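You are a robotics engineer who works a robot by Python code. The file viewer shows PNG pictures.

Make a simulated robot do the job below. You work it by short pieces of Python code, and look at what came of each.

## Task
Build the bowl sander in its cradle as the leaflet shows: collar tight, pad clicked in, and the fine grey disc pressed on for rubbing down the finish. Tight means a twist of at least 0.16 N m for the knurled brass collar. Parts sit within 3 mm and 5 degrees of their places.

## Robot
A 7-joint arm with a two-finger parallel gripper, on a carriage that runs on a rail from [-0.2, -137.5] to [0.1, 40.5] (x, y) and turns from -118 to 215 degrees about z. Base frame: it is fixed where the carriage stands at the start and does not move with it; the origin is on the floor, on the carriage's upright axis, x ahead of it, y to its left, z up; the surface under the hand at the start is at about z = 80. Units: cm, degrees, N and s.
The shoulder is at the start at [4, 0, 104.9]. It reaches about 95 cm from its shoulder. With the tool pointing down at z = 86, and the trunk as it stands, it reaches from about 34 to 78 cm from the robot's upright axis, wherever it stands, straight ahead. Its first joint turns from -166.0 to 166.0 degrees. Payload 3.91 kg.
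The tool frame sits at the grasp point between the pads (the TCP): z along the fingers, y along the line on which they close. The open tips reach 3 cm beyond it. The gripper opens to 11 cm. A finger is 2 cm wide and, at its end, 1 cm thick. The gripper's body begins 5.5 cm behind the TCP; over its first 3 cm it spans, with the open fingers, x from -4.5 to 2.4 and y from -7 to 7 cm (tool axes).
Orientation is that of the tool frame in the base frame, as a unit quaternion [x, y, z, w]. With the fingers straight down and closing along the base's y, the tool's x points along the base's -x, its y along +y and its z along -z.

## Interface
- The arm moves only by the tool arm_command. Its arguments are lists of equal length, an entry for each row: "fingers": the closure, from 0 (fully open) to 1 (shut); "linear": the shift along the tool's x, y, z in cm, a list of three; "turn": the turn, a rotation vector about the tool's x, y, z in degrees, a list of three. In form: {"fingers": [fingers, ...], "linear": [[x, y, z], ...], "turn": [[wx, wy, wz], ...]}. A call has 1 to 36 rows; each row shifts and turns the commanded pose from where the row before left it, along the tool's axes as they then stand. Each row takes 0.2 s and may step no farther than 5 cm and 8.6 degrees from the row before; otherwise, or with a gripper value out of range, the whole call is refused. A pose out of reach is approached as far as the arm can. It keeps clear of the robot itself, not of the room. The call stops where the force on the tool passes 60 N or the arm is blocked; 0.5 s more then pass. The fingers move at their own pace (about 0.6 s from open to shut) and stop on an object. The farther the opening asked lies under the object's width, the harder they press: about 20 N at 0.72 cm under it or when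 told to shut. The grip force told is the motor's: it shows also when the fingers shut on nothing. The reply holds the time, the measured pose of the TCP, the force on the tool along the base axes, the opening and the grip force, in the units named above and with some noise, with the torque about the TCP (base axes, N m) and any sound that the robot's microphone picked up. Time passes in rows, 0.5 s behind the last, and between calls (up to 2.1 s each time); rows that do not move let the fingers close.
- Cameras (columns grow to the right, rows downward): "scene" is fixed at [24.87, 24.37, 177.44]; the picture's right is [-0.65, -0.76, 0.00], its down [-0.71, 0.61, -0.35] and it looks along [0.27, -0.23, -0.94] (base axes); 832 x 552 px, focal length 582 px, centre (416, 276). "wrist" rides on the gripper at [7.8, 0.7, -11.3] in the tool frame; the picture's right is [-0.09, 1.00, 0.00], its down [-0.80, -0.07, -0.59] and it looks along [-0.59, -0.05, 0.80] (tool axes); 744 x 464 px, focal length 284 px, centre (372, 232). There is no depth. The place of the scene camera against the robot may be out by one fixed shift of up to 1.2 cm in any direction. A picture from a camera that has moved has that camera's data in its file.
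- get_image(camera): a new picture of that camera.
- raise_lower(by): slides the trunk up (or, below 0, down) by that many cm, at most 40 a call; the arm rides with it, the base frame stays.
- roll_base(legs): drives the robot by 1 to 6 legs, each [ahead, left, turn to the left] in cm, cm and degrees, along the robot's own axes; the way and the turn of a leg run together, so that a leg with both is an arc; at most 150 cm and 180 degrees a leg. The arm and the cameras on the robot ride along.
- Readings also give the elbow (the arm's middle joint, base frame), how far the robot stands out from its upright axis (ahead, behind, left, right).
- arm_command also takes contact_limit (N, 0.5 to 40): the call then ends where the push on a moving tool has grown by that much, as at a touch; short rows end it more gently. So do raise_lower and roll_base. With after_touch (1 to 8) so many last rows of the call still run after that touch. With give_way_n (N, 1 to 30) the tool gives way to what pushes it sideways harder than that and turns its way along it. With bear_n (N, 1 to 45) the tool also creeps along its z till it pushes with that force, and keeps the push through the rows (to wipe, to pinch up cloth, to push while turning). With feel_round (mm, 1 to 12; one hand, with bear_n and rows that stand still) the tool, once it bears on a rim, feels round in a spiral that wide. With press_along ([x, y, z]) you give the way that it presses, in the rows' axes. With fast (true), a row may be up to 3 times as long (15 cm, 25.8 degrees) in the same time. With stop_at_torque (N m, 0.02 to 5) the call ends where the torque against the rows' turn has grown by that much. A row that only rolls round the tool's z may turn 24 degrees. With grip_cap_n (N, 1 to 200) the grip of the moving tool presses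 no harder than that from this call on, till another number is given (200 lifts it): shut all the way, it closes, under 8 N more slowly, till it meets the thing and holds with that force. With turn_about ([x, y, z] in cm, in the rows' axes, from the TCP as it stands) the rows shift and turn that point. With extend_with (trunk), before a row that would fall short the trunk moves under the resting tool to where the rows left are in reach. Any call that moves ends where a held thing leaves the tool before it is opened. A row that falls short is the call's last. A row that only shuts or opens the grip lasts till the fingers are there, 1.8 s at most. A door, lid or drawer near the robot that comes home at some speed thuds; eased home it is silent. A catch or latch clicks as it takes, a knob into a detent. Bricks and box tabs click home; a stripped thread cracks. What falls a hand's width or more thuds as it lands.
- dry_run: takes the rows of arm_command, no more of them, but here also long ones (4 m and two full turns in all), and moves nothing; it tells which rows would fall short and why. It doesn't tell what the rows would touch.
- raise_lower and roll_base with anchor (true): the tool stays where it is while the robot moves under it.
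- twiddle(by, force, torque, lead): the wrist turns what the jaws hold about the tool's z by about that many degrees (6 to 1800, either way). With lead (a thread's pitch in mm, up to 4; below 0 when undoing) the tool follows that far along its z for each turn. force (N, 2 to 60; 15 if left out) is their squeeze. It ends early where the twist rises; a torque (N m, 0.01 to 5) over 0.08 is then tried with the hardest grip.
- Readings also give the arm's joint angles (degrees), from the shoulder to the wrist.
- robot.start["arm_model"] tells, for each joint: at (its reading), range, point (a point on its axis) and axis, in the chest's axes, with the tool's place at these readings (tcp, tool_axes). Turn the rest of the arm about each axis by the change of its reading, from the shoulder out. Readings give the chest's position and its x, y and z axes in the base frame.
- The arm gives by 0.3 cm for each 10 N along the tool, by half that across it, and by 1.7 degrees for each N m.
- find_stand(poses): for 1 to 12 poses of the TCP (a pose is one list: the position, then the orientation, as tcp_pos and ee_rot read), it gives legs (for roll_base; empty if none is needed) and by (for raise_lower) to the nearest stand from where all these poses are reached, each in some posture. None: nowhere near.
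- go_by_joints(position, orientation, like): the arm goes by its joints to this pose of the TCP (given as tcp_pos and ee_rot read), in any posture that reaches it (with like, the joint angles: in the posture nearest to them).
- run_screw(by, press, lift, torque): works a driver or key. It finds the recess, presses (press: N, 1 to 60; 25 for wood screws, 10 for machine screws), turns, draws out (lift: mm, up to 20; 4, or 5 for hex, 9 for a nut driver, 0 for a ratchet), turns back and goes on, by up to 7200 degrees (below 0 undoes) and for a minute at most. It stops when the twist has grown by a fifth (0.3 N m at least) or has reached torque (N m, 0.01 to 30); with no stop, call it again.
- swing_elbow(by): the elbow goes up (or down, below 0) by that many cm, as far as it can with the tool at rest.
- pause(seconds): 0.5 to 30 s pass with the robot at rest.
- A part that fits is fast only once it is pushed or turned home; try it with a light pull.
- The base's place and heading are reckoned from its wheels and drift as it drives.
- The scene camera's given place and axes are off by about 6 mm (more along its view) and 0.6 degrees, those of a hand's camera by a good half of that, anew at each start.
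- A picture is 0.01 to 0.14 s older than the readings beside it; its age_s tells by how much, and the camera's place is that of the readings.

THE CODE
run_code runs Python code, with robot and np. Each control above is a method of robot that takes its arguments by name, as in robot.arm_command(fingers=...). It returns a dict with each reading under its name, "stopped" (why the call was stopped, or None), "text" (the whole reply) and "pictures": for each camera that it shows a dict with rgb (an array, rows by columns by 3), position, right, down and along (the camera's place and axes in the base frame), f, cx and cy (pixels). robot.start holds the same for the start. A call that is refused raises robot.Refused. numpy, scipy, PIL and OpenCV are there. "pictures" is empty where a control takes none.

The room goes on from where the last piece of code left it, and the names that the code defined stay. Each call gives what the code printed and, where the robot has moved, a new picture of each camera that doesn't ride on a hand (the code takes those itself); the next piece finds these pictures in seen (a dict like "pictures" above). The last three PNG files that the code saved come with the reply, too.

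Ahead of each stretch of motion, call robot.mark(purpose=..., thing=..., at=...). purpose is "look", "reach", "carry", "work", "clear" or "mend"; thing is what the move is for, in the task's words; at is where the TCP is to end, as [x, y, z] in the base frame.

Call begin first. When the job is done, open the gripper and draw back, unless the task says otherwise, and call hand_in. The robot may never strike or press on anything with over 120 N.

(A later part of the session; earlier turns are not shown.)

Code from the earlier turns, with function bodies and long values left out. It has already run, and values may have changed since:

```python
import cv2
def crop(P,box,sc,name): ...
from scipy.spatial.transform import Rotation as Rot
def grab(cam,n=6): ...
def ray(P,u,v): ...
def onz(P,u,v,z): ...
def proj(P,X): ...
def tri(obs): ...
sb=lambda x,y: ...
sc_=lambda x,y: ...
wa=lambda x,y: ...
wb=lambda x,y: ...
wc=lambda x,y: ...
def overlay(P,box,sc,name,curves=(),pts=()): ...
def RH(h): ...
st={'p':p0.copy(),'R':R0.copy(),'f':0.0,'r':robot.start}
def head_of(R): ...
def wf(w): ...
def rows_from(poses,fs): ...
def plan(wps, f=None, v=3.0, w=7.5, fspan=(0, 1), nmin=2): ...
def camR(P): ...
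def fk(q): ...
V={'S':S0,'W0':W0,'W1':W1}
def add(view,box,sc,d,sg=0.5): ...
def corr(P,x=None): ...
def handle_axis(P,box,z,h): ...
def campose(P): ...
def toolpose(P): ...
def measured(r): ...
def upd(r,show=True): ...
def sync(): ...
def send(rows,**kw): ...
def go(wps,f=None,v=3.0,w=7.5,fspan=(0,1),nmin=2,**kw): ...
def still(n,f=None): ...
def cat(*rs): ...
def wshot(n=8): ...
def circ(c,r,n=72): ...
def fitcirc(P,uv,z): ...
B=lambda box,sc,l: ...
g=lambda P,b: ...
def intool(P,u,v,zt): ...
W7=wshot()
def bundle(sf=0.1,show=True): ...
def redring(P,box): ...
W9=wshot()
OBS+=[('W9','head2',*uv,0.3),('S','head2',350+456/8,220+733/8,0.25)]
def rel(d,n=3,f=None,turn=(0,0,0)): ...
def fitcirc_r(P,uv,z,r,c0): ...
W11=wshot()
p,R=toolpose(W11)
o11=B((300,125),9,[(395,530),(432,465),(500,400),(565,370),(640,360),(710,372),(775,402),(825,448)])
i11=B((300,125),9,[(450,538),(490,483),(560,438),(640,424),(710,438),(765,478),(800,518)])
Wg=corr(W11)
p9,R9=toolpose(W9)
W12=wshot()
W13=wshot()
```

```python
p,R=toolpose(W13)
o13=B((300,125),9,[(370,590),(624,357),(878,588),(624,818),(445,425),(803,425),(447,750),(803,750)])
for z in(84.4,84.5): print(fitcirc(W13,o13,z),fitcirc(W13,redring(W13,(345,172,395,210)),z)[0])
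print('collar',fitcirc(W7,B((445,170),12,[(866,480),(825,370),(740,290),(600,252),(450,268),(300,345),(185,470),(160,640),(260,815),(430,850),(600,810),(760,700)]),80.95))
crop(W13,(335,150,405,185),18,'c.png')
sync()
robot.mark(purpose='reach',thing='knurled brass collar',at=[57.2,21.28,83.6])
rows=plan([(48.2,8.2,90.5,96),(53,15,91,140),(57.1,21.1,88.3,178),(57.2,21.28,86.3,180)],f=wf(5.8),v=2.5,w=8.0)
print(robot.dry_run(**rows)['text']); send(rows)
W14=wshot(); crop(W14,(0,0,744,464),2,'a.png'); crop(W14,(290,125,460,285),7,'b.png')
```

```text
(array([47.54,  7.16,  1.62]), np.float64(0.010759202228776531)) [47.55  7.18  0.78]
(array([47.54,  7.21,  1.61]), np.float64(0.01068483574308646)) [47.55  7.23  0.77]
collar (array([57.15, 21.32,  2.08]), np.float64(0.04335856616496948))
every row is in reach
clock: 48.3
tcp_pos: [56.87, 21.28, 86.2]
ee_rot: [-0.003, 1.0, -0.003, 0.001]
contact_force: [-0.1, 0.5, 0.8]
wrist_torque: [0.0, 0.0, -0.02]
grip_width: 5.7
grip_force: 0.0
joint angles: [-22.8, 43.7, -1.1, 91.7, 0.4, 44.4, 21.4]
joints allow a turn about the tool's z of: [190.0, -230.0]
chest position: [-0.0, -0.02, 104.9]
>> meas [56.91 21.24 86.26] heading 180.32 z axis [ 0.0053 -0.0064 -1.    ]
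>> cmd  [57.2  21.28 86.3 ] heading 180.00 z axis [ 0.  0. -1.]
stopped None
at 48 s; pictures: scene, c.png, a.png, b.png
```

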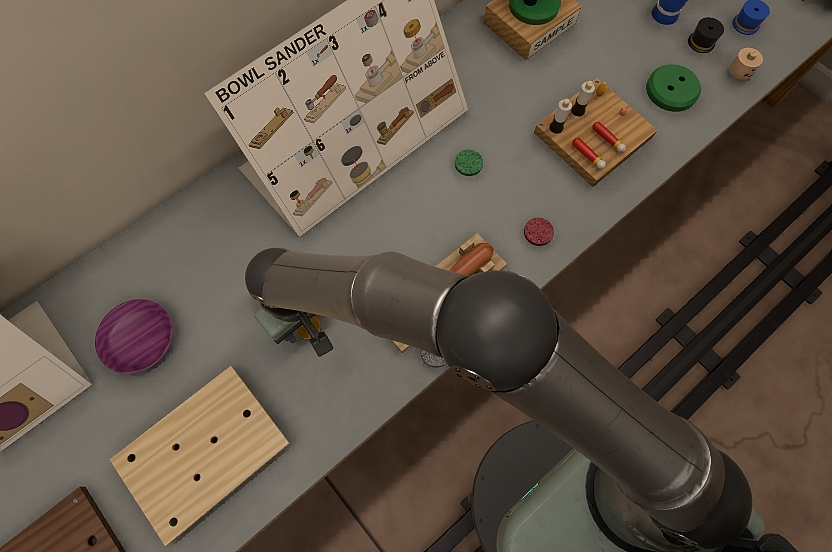

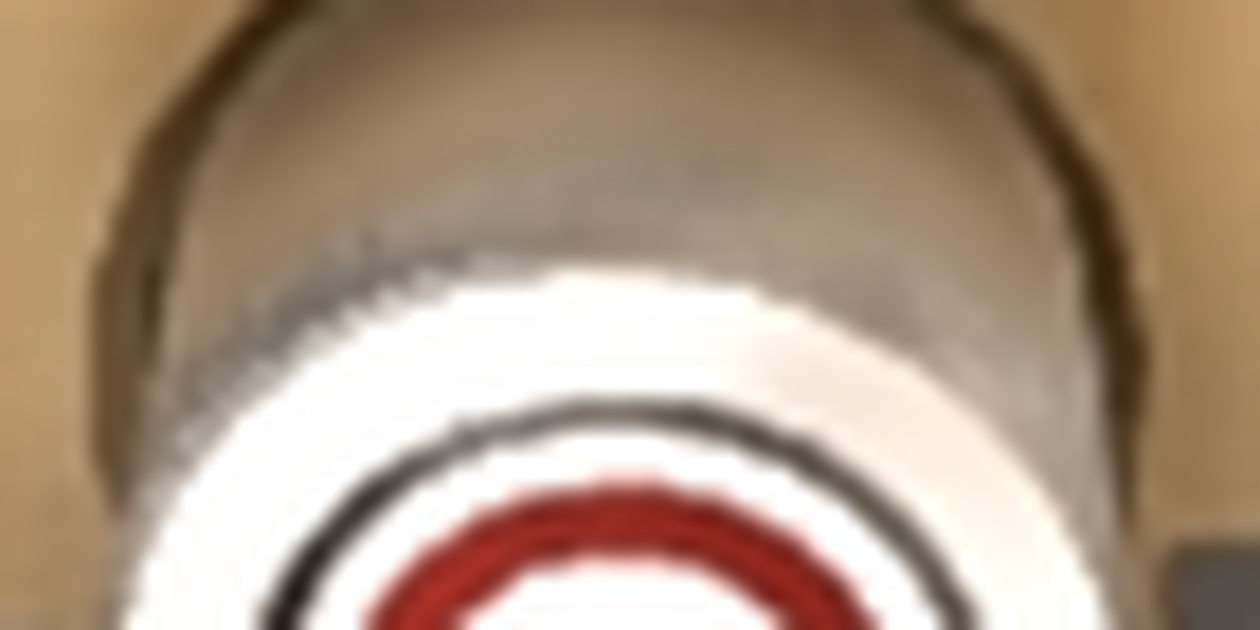

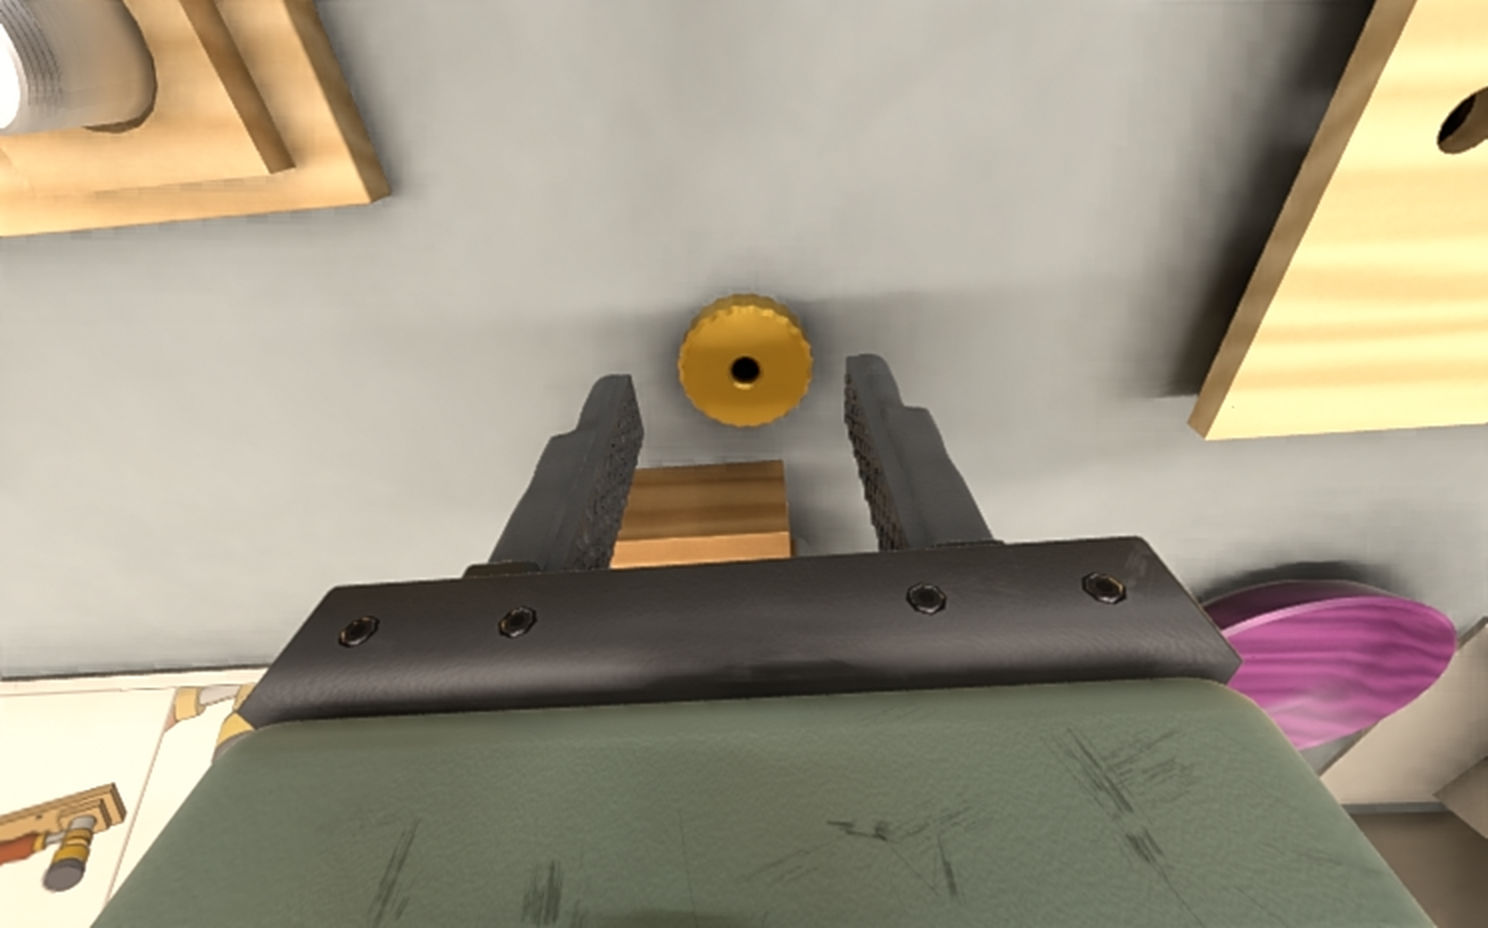

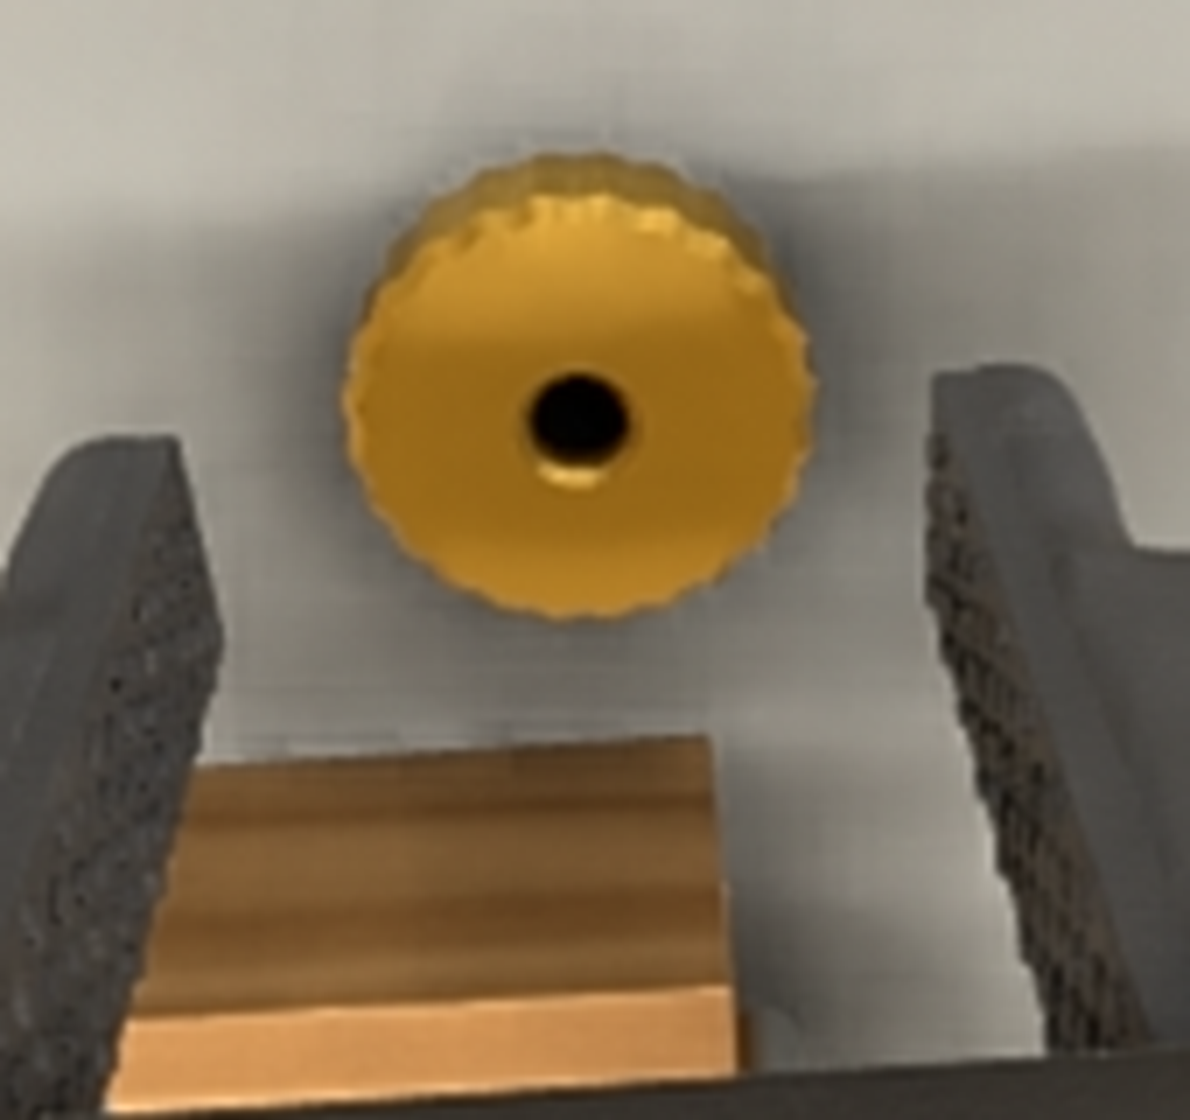

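```python
V['W14']=W14
add('W14',(290,125),7,dict(collar=(579,428),sNp0=(710,736),sNp=(732,987)))
add('W14',(0,0),2,dict(cFp=(371,203.5),bFp=(271,174)),0.8)
X=bundle(show=['collar','sNp0','sNp','cFp','bFp','head2','pad','grey'])
p,R=toolpose(W14); print(R.T@(X['collar']-p))
crop(W14,(0,0,90,75),15,'a.png')
overlay(corr(W14),(0,0,90,75),15,'b.png',[circ([47.57,7.28,z],1.6) for z in(84.45,84.25,84.05,83.85,83.65,83.45)])
```

```text
cal [-0.12  0.13  0.54  0.03  0.17 -0.05  0.51 -0.02 -0.57  0.16  0.27  0.23  0.02  0.01  0.92  3.  ]
sd  [0.04 0.04 0.05 0.1  0.13 0.1  0.59 0.48 0.3  0.27 0.35 0.15 0.1  0.1  0.02 0.01]
cost 25.34236173812572 280
{'W0': array([ 0.02, -0.  , -0.01, -0.04,  0.01, -0.01]), 'W1': array([-0.03,  0.  ,  0.01,  0.  ,  0.02,  0.03]), 'W2': array([-0.  , -0.05,  0.  ,  0.01, -0.01,  0.03]), 'W4': array([-0.07, -0.04, -0.04, -0.01, -0.  , -0.01]), 'W5': array([ 0.08,  0.06, -0.  ,  0.01, -0.01, -0.01]), 'W7': array([-0.02, -0.03,  0.08, -0.02, -0.02, -0.01]), 'W9': array([ 0.04,  0.04, -0.02,  0.  , -0.01, -0.01]), 'W10': array([ 0.06,  0.08, -0.01,  0.01, -0.01,  0.01]), 'W14': array([-0.15, -0.03,  0.01, -0.01,  0.01, -0.01])}
bFp [50.54 10.39 81.97] [0.04 0.04 0.06] [('W2', [0.1, -0.0]), ('S', [-0.2, -0.5]), ('W4', [0.1, -0.4]), ('W9', [0.2, 0.0]), ('W10', [0.0, -0.2]), ('W14', [-0.3, -0.0])]
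cFp [51.51 11.87 80.98] [0.04 0.04 0.06] [('S', [-0.0, -0.5]), ('W0', [-0.3, -0.1]), ('W1', [0.1, -0.3]), ('W2', [0.0, 0.3]), ('W4', [-0.2, 0.1]), ('W9', [-0.1, 0.0]), ('W10', [0.0, -0.0]), ('W14', [-0.1, -0.4])]
collar [57.21 21.27 81.01] [0.05 0.04 0.08] [('S', [0.0, 0.0]), ('W0', [0.1, -0.2]), ('W1', [-0.1, 0.2]), ('W7', [-0.1, -0.0]), ('W14', [0.0, 0.1])]
grey [39.93  7.28 80.69] [0.06 0.1  0.15] [('S', [0.2, 0.2]), ('W0', [-0.5, 0.1]), ('W1', [0.4, 0.2])]
head2 [47.56  7.31 84.48] [0.04 0.07 0.16] [('W9', [-0.1, -0.1]), ('S', [0.0, -0.2])]
pad [65.51 22.87 86.59] [0.11 0.11 0.15] [('S', [0.1, 0.2]), ('W0', [-0.1, 0.2])]
sNp [61.53 22.32 83.74] [0.07 0.05 0.09] [('S', [-0.2, -0.1]), ('W0', [0.2, 0.2]), ('W7', [0.0, -0.0]), ('W14', [-0.1, -0.2])]
sNp0 [61.52 22.33 79.9 ] [0.07 0.05 0.1 ] [('S', [0.0, -0.1]), ('W0', [-0.2, -0.2]), ('W7', [0.0, 0.1]), ('W14', [0.2, -0.0])]
[-0.42  0.1   5.27]
at 48 s; pictures: a.png, b.png
```

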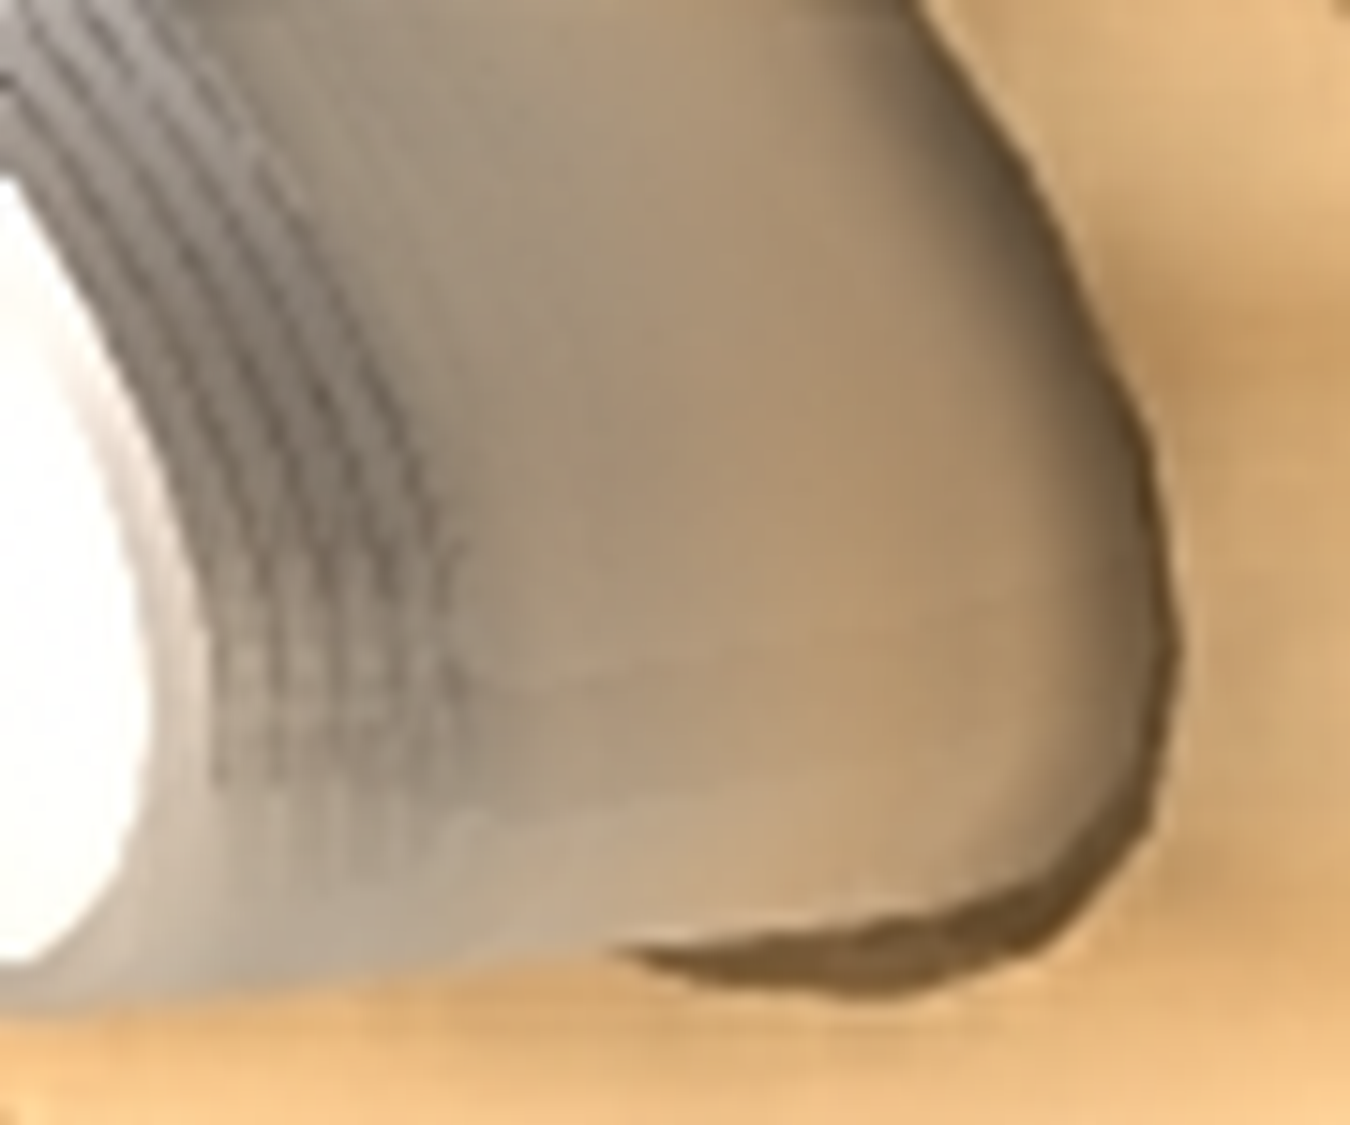

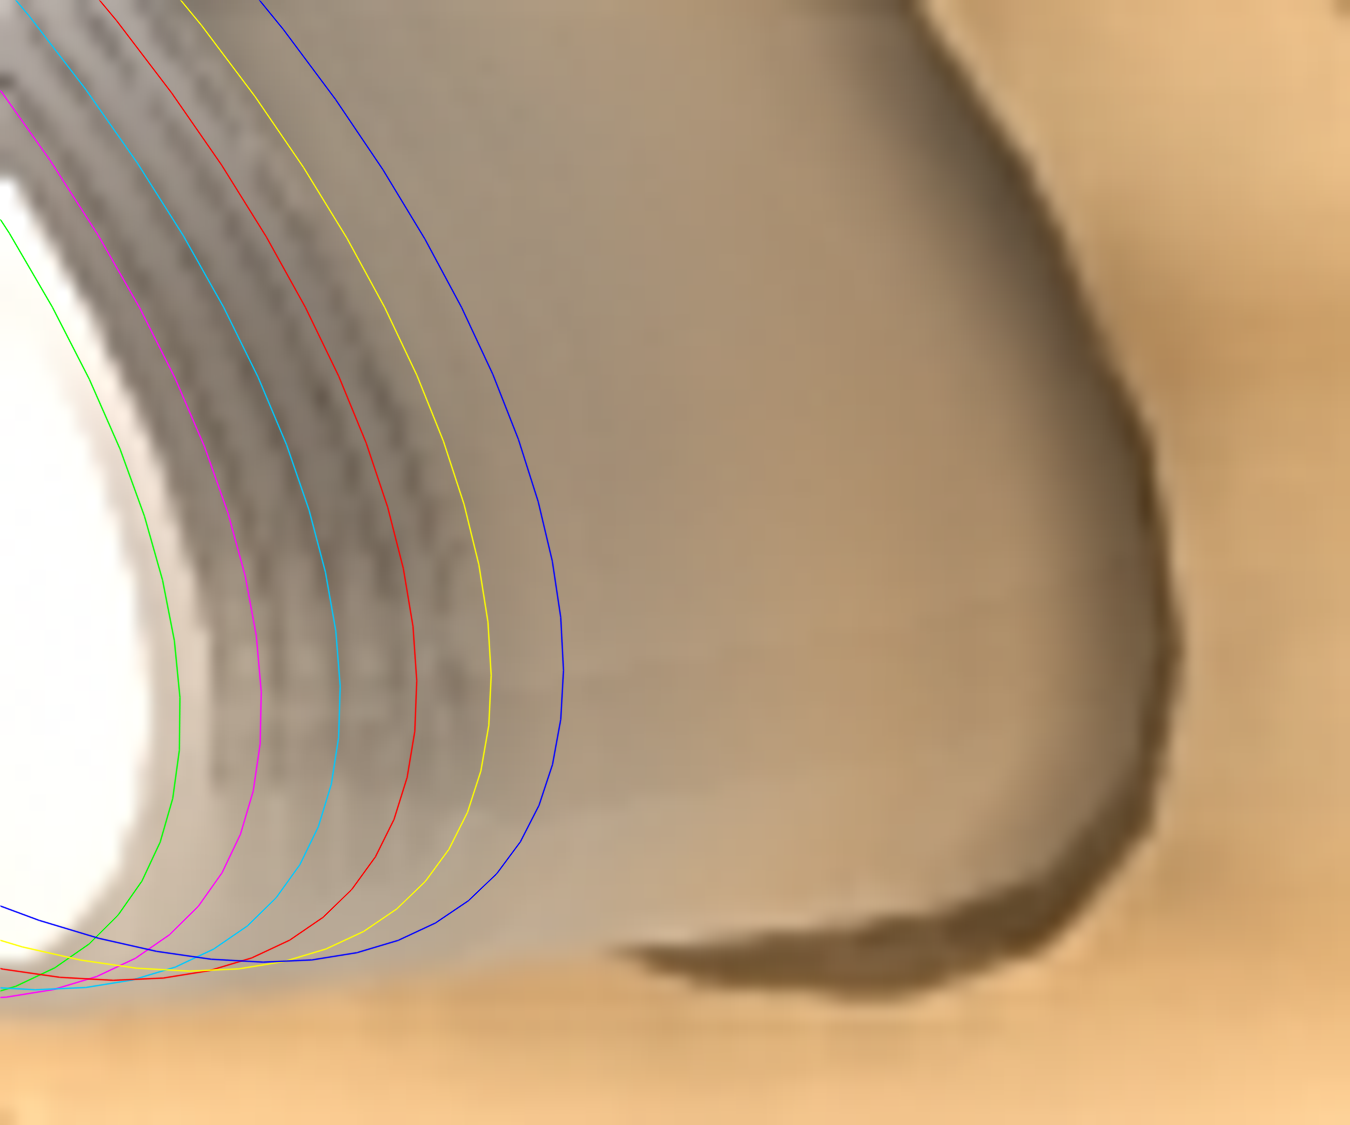

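```python
st['R']=st['mR'].copy(); st['p']=np.array([57.1,21.26,86.27])
rows=plan([(57.21,21.28,83.52,180)],f=wf(5.3),v=1.0)
send(cat(rows,still(1,wf(5.3))),contact_limit=6)
W15=wshot(); crop(W15,(290,125,460,285),7,'b.png')
```

```text
clock: 50.0
tcp_pos: [57.04, 21.46, 83.45]
ee_rot: [-0.001, 1.0, 0.001, 0.001]
contact_force: [0.4, 0.7, -0.3]
wrist_torque: [-0.01, -0.02, 0.02]
grip_width: 5.39
grip_force: 0.1
joint angles: [-22.5, 46.9, -0.7, 91.0, 1.0, 42.0, 21.3]
joints allow a turn about the tool's z of: [190.0, -230.0]
chest position: [0.02, -0.02, 104.9]
>> meas [57.09 21.5  83.44] heading 180.01 z axis [ 0.001   0.0029 -1.    ]
>> cmd  [57.21 21.28 83.52] heading 180.00 z axis [-0. -0. -1.]
stopped None
at 50 s; pictures: scene, b.png
```

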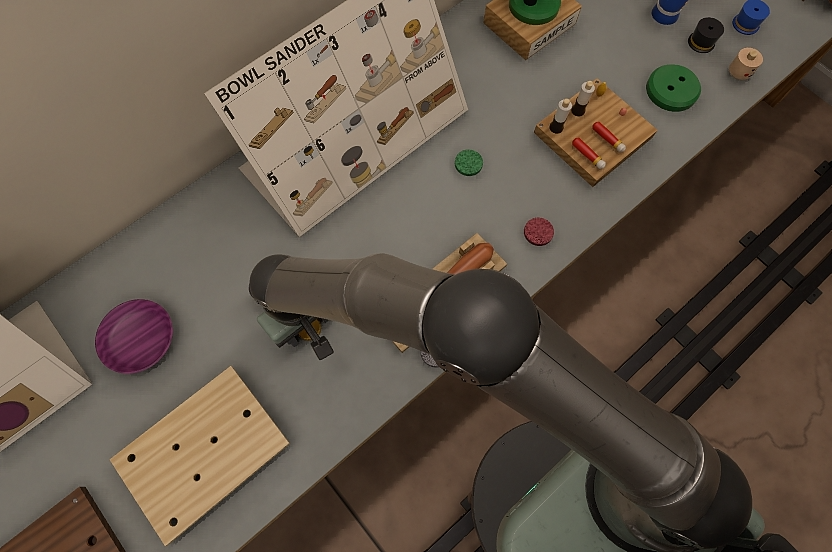

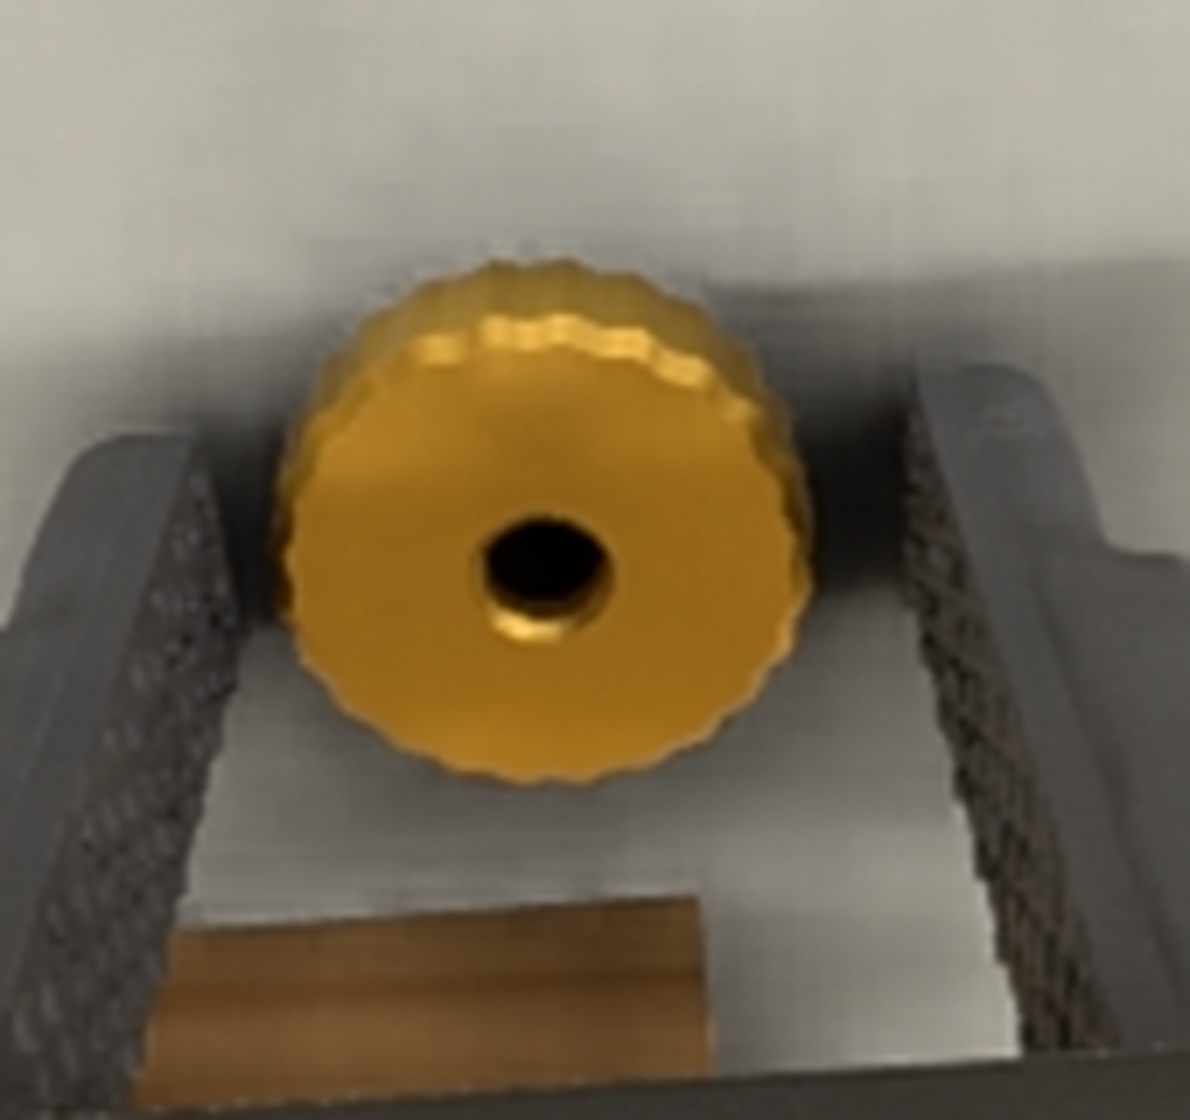

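```python
V['W15']=W15
add('W15',(290,125),7,dict(collar=(545,576),sNp0=(698,897)))
X=bundle(show=['collar','sNp0'])
p,R=toolpose(W15); ct=R.T@(X['collar']-p); print(ct)
rim15=B((290,125),7,[(286,560),(300,655),(395,745),(545,783),(700,738),(790,625),(795,540),(760,440),(680,380),(545,345),(410,372),(320,440)])
for z in(80.95,81.02,81.1):
    c,e=fitcirc(W15,rim15,z); print(c,e,R.T@(np.r_[c[:2],z]-p))
```

```text
cal [-0.11  0.13  0.53  0.01  0.16 -0.02  0.51  0.   -0.52  0.17  0.26  0.2   0.01  0.01  0.93  3.  ]
sd  [0.04 0.04 0.05 0.1  0.13 0.1  0.58 0.48 0.3  0.27 0.35 0.14 0.1  0.1  0.02 0.01]
cost 26.569785056483532 290
{'W0': array([ 0.01, -0.  , -0.01, -0.04,  0.01, -0.01]), 'W1': array([-0.02,  0.  ,  0.01,  0.01,  0.01,  0.02]), 'W2': array([ 0.01, -0.04,  0.  ,  0.01, -0.01,  0.03]), 'W4': array([-0.06, -0.04, -0.04, -0.02, -0.  , -0.02]), 'W5': array([ 0.08,  0.06, -0.  ,  0.01, -0.01, -0.01]), 'W7': array([ 0.  , -0.02,  0.09, -0.02, -0.02, -0.  ]), 'W9': array([ 0.05,  0.05, -0.02,  0.01, -0.01, -0.01]), 'W10': array([ 0.07,  0.09, -0.  ,  0.01, -0.01,  0.01]), 'W14': array([-0.13, -0.01,  0.02, -0.01,  0.01, -0.02]), 'W15': array([-0.05, -0.06, -0.02, -0.  ,  0.  ,  0.01])}
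collar [57.22 21.29 81.03] [0.04 0.04 0.08] [('S', [0.0, 0.1]), ('W0', [0.1, -0.1]), ('W1', [-0.1, 0.2]), ('W7', [-0.0, -0.0]), ('W14', [0.1, 0.1]), ('W15', [-0.1, -0.0])]
sNp0 [61.54 22.34 79.92] [0.07 0.05 0.1 ] [('S', [0.1, -0.1]), ('W0', [-0.3, -0.2]), ('W7', [0.0, 0.2]), ('W14', [0.0, 0.0]), ('W15', [0.2, -0.0])]
[-0.18 -0.16  2.39]
[57.31 21.25  2.  ] 0.023475136109723734 [-0.27 -0.2   2.47]
[57.27 21.26  1.99] 0.02335072528424449 [-0.22 -0.19  2.4 ]
[57.22 21.26  1.98] 0.023208541483695184 [-0.18 -0.19  2.32]
at 50 s; pictures: none, as the robot has not moved
```

```python
r=send(dict(fingers=[wf(5.3),wf(4.9),1,1],linear=[[-0.18,-0.16,0],[0,0,0],[0,0,0],[0,0,0]],turn=[[0,0,0]]*4))
assert 3.7<r['grip_width']<4.4
st['p']=st['mp'].copy(); st['R']=Rot.from_rotvec([0.002,-0.001,0]).as_matrix()@RH(180.0); print(st['R'][:,2]*1000)
robot.mark(purpose='carry',thing='knurled brass collar onto the head',at=[47.55,7.27,87.7])
rows=plan([(57,20.8,87.5,180),(52.5,14.3,90.6,180),(47.8,7.6,90,180),(47.55,7.25,88.8,180)],v=2.5)
send(cat(rows,still(1)))
W16=wshot(); crop(W16,(0,0,744,464),2,'a.png'); crop(W16,(280,72,460,262),7,'b.png')
```

```text
clock: 51.3
tcp_pos: [57.42, 21.28, 83.5]
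ee_rot: [-0.001, 1.0, 0.001, 0.001]
contact_force: [-0.3, -1.1, 0.1]
mean force: [-0.37, 0.15, 0.13]
wrist_torque: [0.01, 0.02, -0.01]
grip_width: 4.12
grip_force: 20.0
joint angles: [-22.1, 47.1, -0.6, 90.5, 1.0, 42.3, 20.9]
joints allow a turn about the tool's z of: [190.0, -230.0]
chest position: [0.01, -0.02, 104.9]
>> meas [57.41 21.3  83.48] heading 180.06 z axis [ 0.0006  0.0038 -1.    ]
>> cmd  [57.39 21.12 83.52] heading 180.00 z axis [-0. -0. -1.]
stopped None
[    1.     2. -1000.]
clock: 53.8
tcp_pos: [47.37, 7.16, 88.51]
ee_rot: [-0.001, 1.0, 0.001, 0.0]
contact_force: [-0.1, 0.3, 0.0]
wrist_torque: [-0.03, -0.01, 0.01]
grip_width: 4.12
grip_force: 20.1
joint angles: [-10.2, 27.4, -1.1, 118.8, 1.3, 33.9, 8.2]
joints allow a turn about the tool's z of: [220.0, -240.0]
chest position: [0.04, -0.01, 104.89]
>> meas [47.38  7.15 88.57] heading 179.98 z axis [-0.0016  0.0031 -1.    ]
>> cmd  [47.55  7.25 88.8 ] heading 180.00 z axis [-0.  0. -1.]
stopped None
at 54 s; pictures: scene, a.png, b.png
```

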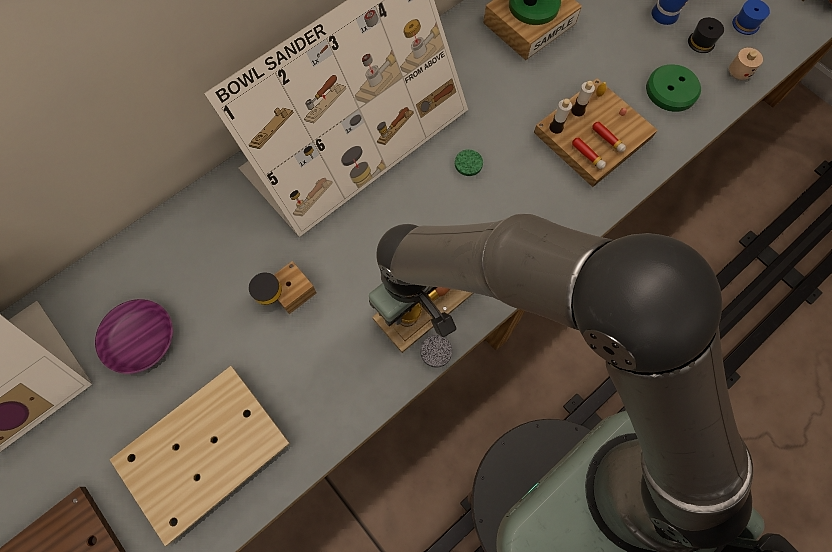

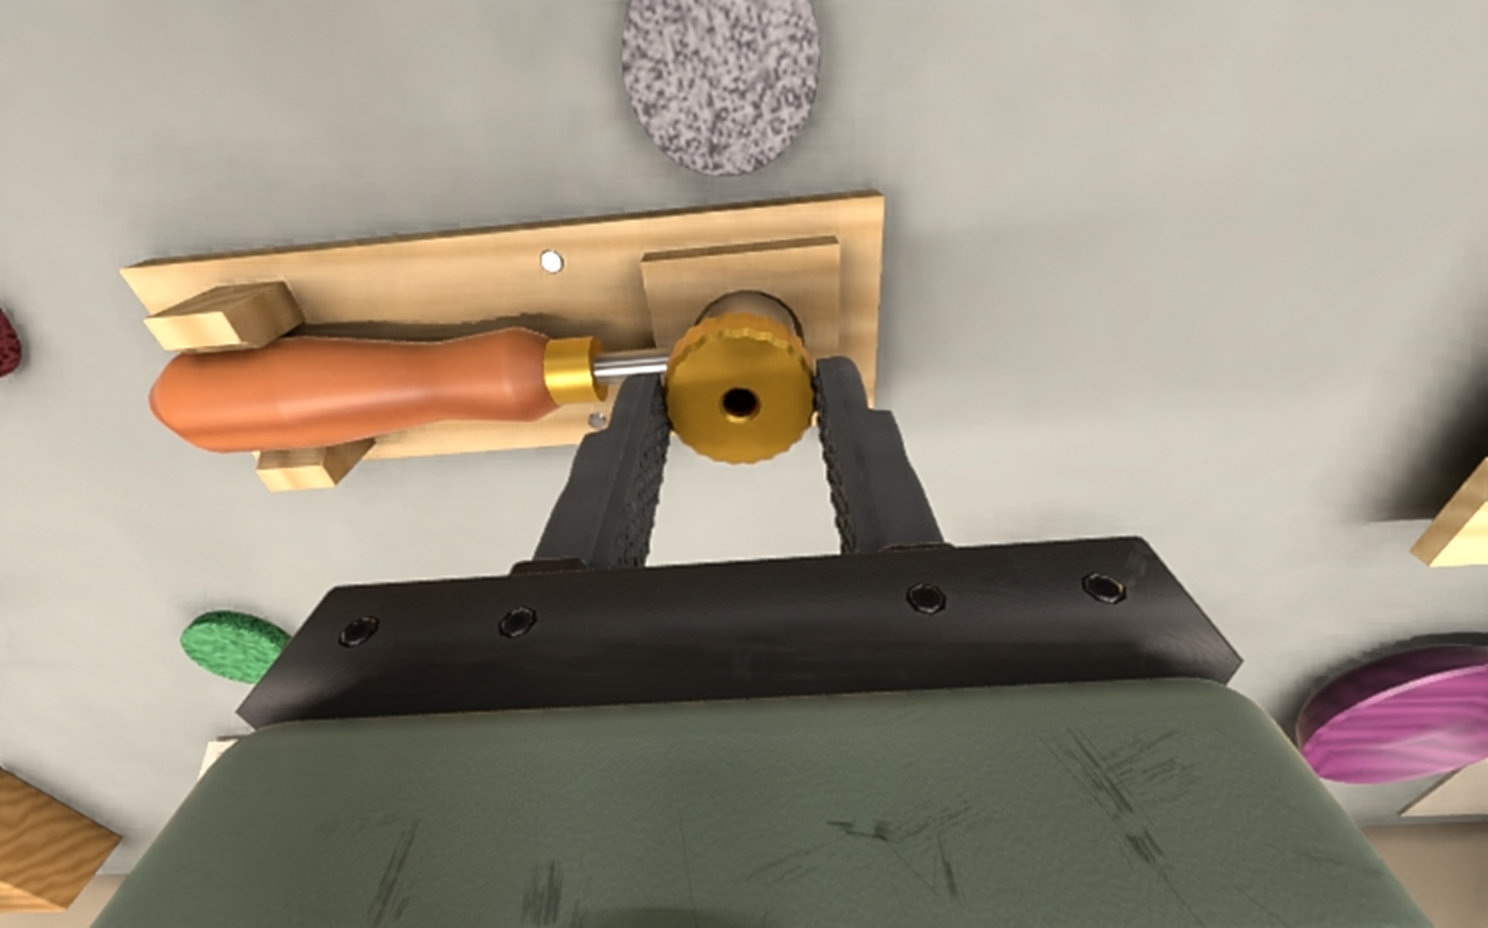

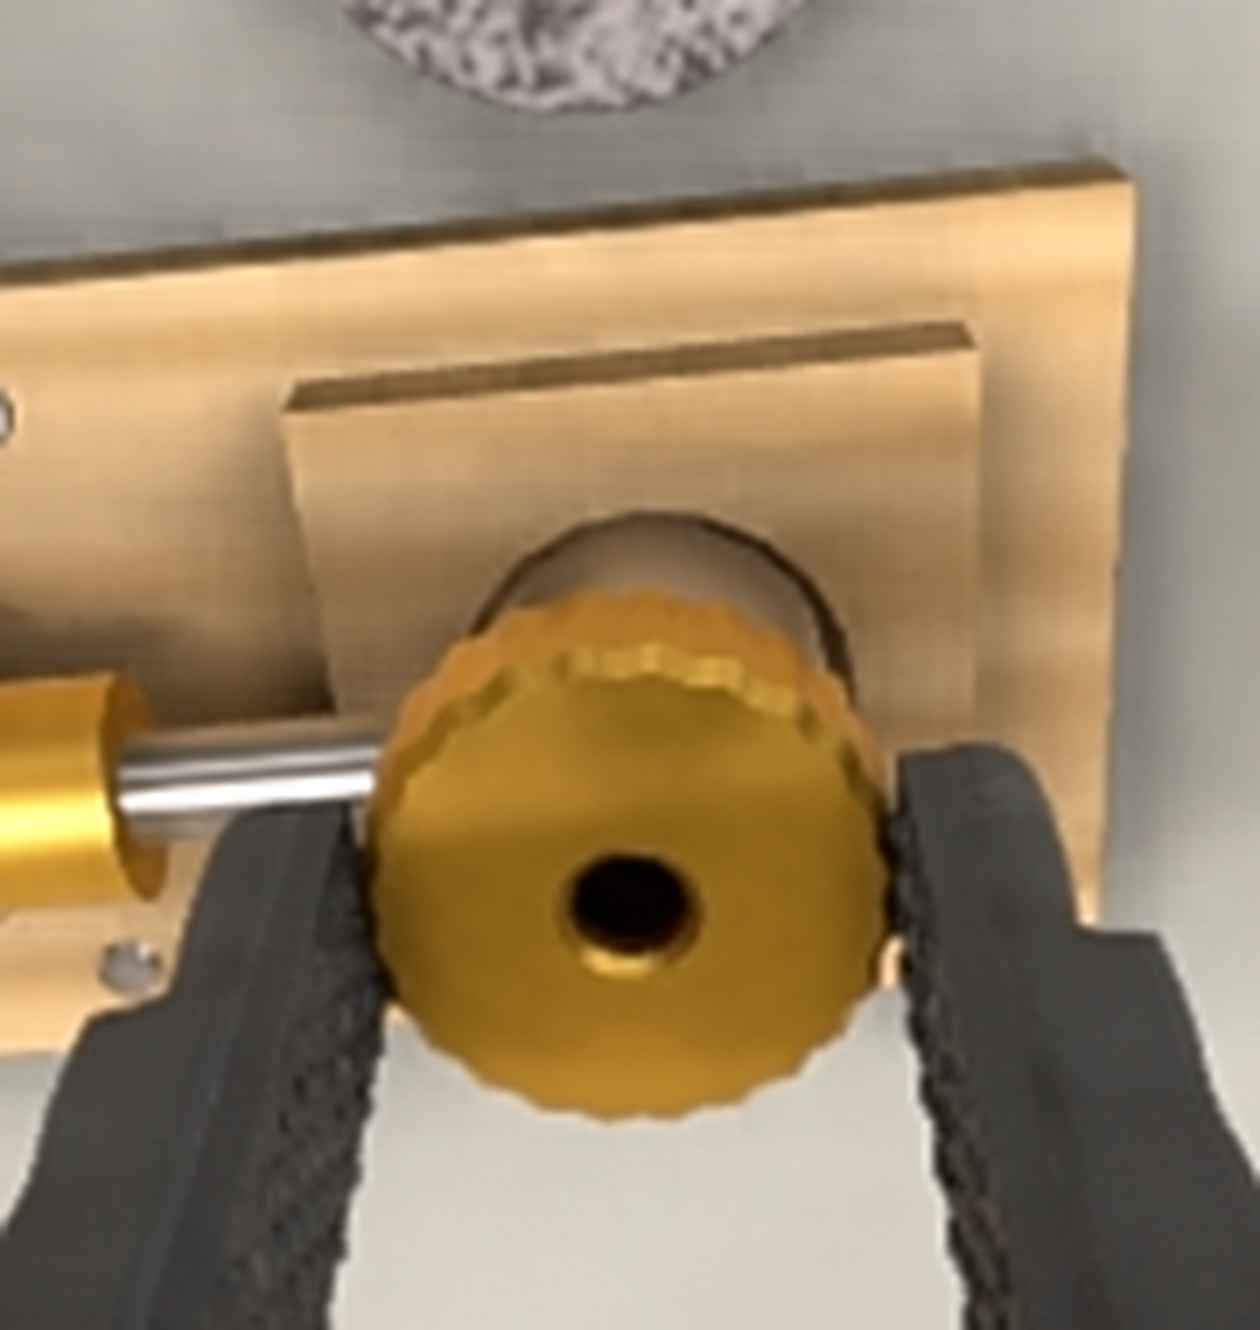

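```python
V['W16']=W16
add('W16',(280,72),7,dict(cNp=(1138,181),bNp=(980,346),bNm=(281,412),scrF=(130,966)),0.4)
add('W16',(0,0),2,dict(scrN=(551.5,261.5),cNm=(120,269.5)),0.6)
V['W13']=W13
add('W13',(300,125),9,dict(bNp=(118,37)),0.5)
c,_=fitcirc(W13,o13,84.5); OBS.append(('W13','head2',*proj(corr(W13),np.r_[c[:2],84.5]),0.5))
X=bundle(show=['head2','bNp','bNm','bFp','bFm','cNp','scrN','scrF','rec'])
p,R=toolpose(W16); print('head',R.T@(X['head2']-p),'block',R.T@((X['bNp']+X['bNm']+X['bFp']+X['bFm'])/4-p))
print('collar',intool(W16,280+633/7,72+912/7,2.44))
c,e=fitcirc_r(W16,B((280,72),7,[(470,630),(510,575),(570,530),(660,510),(750,530),(815,585),(850,660)]),81.97,1.86,[47.5,7.3]);print('socket',c,e,R.T@(np.r_[c,81.97]-p))
print('ferrule',(intool(W16,280+60/7,72+677/7,p[2]-82.75)+intool(W16,280+80/7,72+906/7,p[2]-82.75))/2)
```

```text
cal [-0.11  0.15  0.52  0.06  0.16 -0.03  0.47 -0.11 -0.5   0.22  0.26  0.23  0.02  0.01  0.93  3.  ]
sd  [0.04 0.04 0.05 0.09 0.12 0.1  0.58 0.49 0.3  0.27 0.34 0.14 0.1  0.1  0.02 0.01]
cost 30.30231371955687 318
{'W0': array([ 0.01, -0.  , -0.  , -0.03,  0.01, -0.01]), 'W1': array([-0.03,  0.01,  0.  ,  0.01,  0.02,  0.03]), 'W2': array([-0.  , -0.05,  0.  ,  0.  , -0.01,  0.03]), 'W4': array([-0.07, -0.06, -0.04, -0.02, -0.01, -0.02]), 'W5': array([ 0.07,  0.04, -0.01,  0.01, -0.01, -0.  ]), 'W7': array([-0.01, -0.02,  0.08, -0.02, -0.02, -0.  ]), 'W9': array([ 0.04,  0.03, -0.02,  0.  , -0.01, -0.  ]), 'W10': array([ 0.05,  0.07, -0.  ,  0.01, -0.01,  0.01]), 'W14': array([-0.14, -0.02,  0.01, -0.01,  0.01, -0.02]), 'W15': array([-0.06, -0.06, -0.02, -0.  ,  0.  ,  0.01]), 'W16': array([ 0.03,  0.01,  0.09, -0.02, -0.01, -0.  ]), 'W13': array([ 0.02,  0.08, -0.03,  0.01, -0.01, -0.01])}
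bFm [50.55  4.39 81.96] [0.04 0.06 0.08] [('S', [-0.2, 0.3]), ('W0', [-0.0, 0.6]), ('W1', [0.1, 0.4]), ('W2', [0.3, -0.2]), ('W4', [-0.2, -0.1])]
bFp [50.53 10.38 81.97] [0.03 0.04 0.06] [('W2', [0.1, -0.0]), ('S', [-0.2, -0.5]), ('W4', [0.1, -0.3]), ('W9', [0.2, 0.0]), ('W10', [0.0, -0.2]), ('W14', [-0.3, -0.0])]
bNm [44.57  4.38 81.97] [0.04 0.04 0.06] [('S', [-0.1, -0.3]), ('W0', [-0.1, -0.1]), ('W1', [0.2, 0.2]), ('W2', [-0.0, -0.2]), ('W16', [0.1, 0.0])]
bNp [44.56 10.37 81.95] [0.03 0.04 0.08] [('S', [-0.1, 0.0]), ('W0', [0.5, -0.4]), ('W9', [-0.1, -0.0]), ('W10', [0.0, 0.2]), ('W16', [-0.1, -0.0]), ('W13', [0.3, -0.4])]
cNp [43.59 11.85 80.97] [0.04 0.04 0.06] [('S', [-0.3, -0.6]), ('W0', [0.1, -0.2]), ('W1', [0.1, 0.0]), ('W2', [-0.0, -0.3]), ('W9', [0.1, 0.1]), ('W10', [-0.0, -0.1]), ('W16', [0.1, 0.0])]
head2 [47.56  7.3  84.47] [0.04 0.07 0.15] [('W9', [0.0, -0.1]), ('S', [0.0, -0.2]), ('W13', [-0.2, 0.1])]
rec [47.48  7.42 81.95] [0.06 0.09 0.14] [('S', [-0.0, 0.0]), ('W0', [0.1, 0.1]), ('W1', [-0.1, -0.1])]
scrF [50.55  1.38 81.  ] [0.03 0.03 0.06] [('S', [0.0, 0.1]), ('W0', [-0.1, 0.1]), ('W1', [-0.0, -0.3]), ('W2', [-0.1, 0.1]), ('W4', [0.2, -0.1]), ('W5', [0.0, -0.0]), ('W16', [0.0, 0.1])]
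scrN [44.58  1.37 81.04] [0.04 0.04 0.07] [('S', [0.1, 0.0]), ('W0', [0.2, 0.3]), ('W1', [-0.1, -0.2]), ('W5', [0.0, -0.0]), ('W16', [0.0, -0.0])]
head [-0.14  0.13  4.18] block [-0.14  0.2   6.69]
collar [0.09 0.01 2.44]
socket [47.57  7.37] 0.01210143830765129 [-0.16  0.19  6.68]
ferrule [-0.24 -5.29  5.9 ]
at 54 s; pictures: none, as the robot has not moved
```

```python
def track(Pref,P,names,hw=9):
    # hand pose from patches round known cradle points
    Cr,C=corr(Pref),corr(P);gr=cv2.cvtColor(Pref['rgb'],cv2.COLOR_RGB2GRAY).astype(np.float32);g=cv2.cvtColor(P['rgb'],cv2.COLOR_RGB2GRAY).astype(np.float32);out=[]
    for n in names:
        def patch(G,C,h):
            a=np.arange(-h,h+1)*0.02;xx,yy=np.meshgrid(a,a);Q=X[n]+np.stack([xx,yy,0*xx],-1);uv=(proj(C,Q)-.5).astype(np.float32)
            return cv2.remap(G,uv[...,0],uv[...,1],cv2.INTER_CUBIC)
        m=cv2.matchTemplate(patch(g,C,60),patch(gr,Cr,35),cv2.TM_CCOEFF_NORMED);j,i=np.unravel_index(m.argmax(),m.shape);out.append([(i-25)*.02,(j-25)*.02,m.max()])
    return np.array(out)
send(cat(rel([-0.22,0.12,0.45],2),still(1)))
W17=wshot(); crop(W17,(280,72,460,262),7,'b.png')
o=track(W16,W17,['bNp','bNm','cNp','scrN']);print(o)
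p,R=toolpose(W17); H=np.array([47.58,7.31,84.48]); print('head in tool',R.T@(H+np.r_[o[:,:2].mean(0),0]-p))
```

```text
clock: 54.6
tcp_pos: [47.57, 7.21, 88.29]
ee_rot: [-0.001, 1.0, 0.001, 0.0]
contact_force: [0.5, 0.8, -1.0]
wrist_torque: [0.04, 0.03, 0.0]
grip_width: 4.12
grip_force: 19.3
joint angles: [-10.3, 28.0, -1.1, 118.3, 1.3, 33.7, 8.2]
joints allow a turn about the tool's z of: [220.0, -240.0]
chest position: [0.03, -0.02, 104.9]
>> meas [47.66  7.26 88.32] heading 180.06 z axis [-0.0003  0.0031 -1.    ]
>> cmd  [47.77  7.37 88.35] heading 180.00 z axis [-0.  0. -1.]
stopped None
[[0.   0.04 0.95]
 [0.02 0.04 0.97]
 [0.   0.04 0.99]
 [0.02 0.06 0.97]]
head in tool [0.07 0.09 3.84]
at 55 s; pictures: scene, b.png
```

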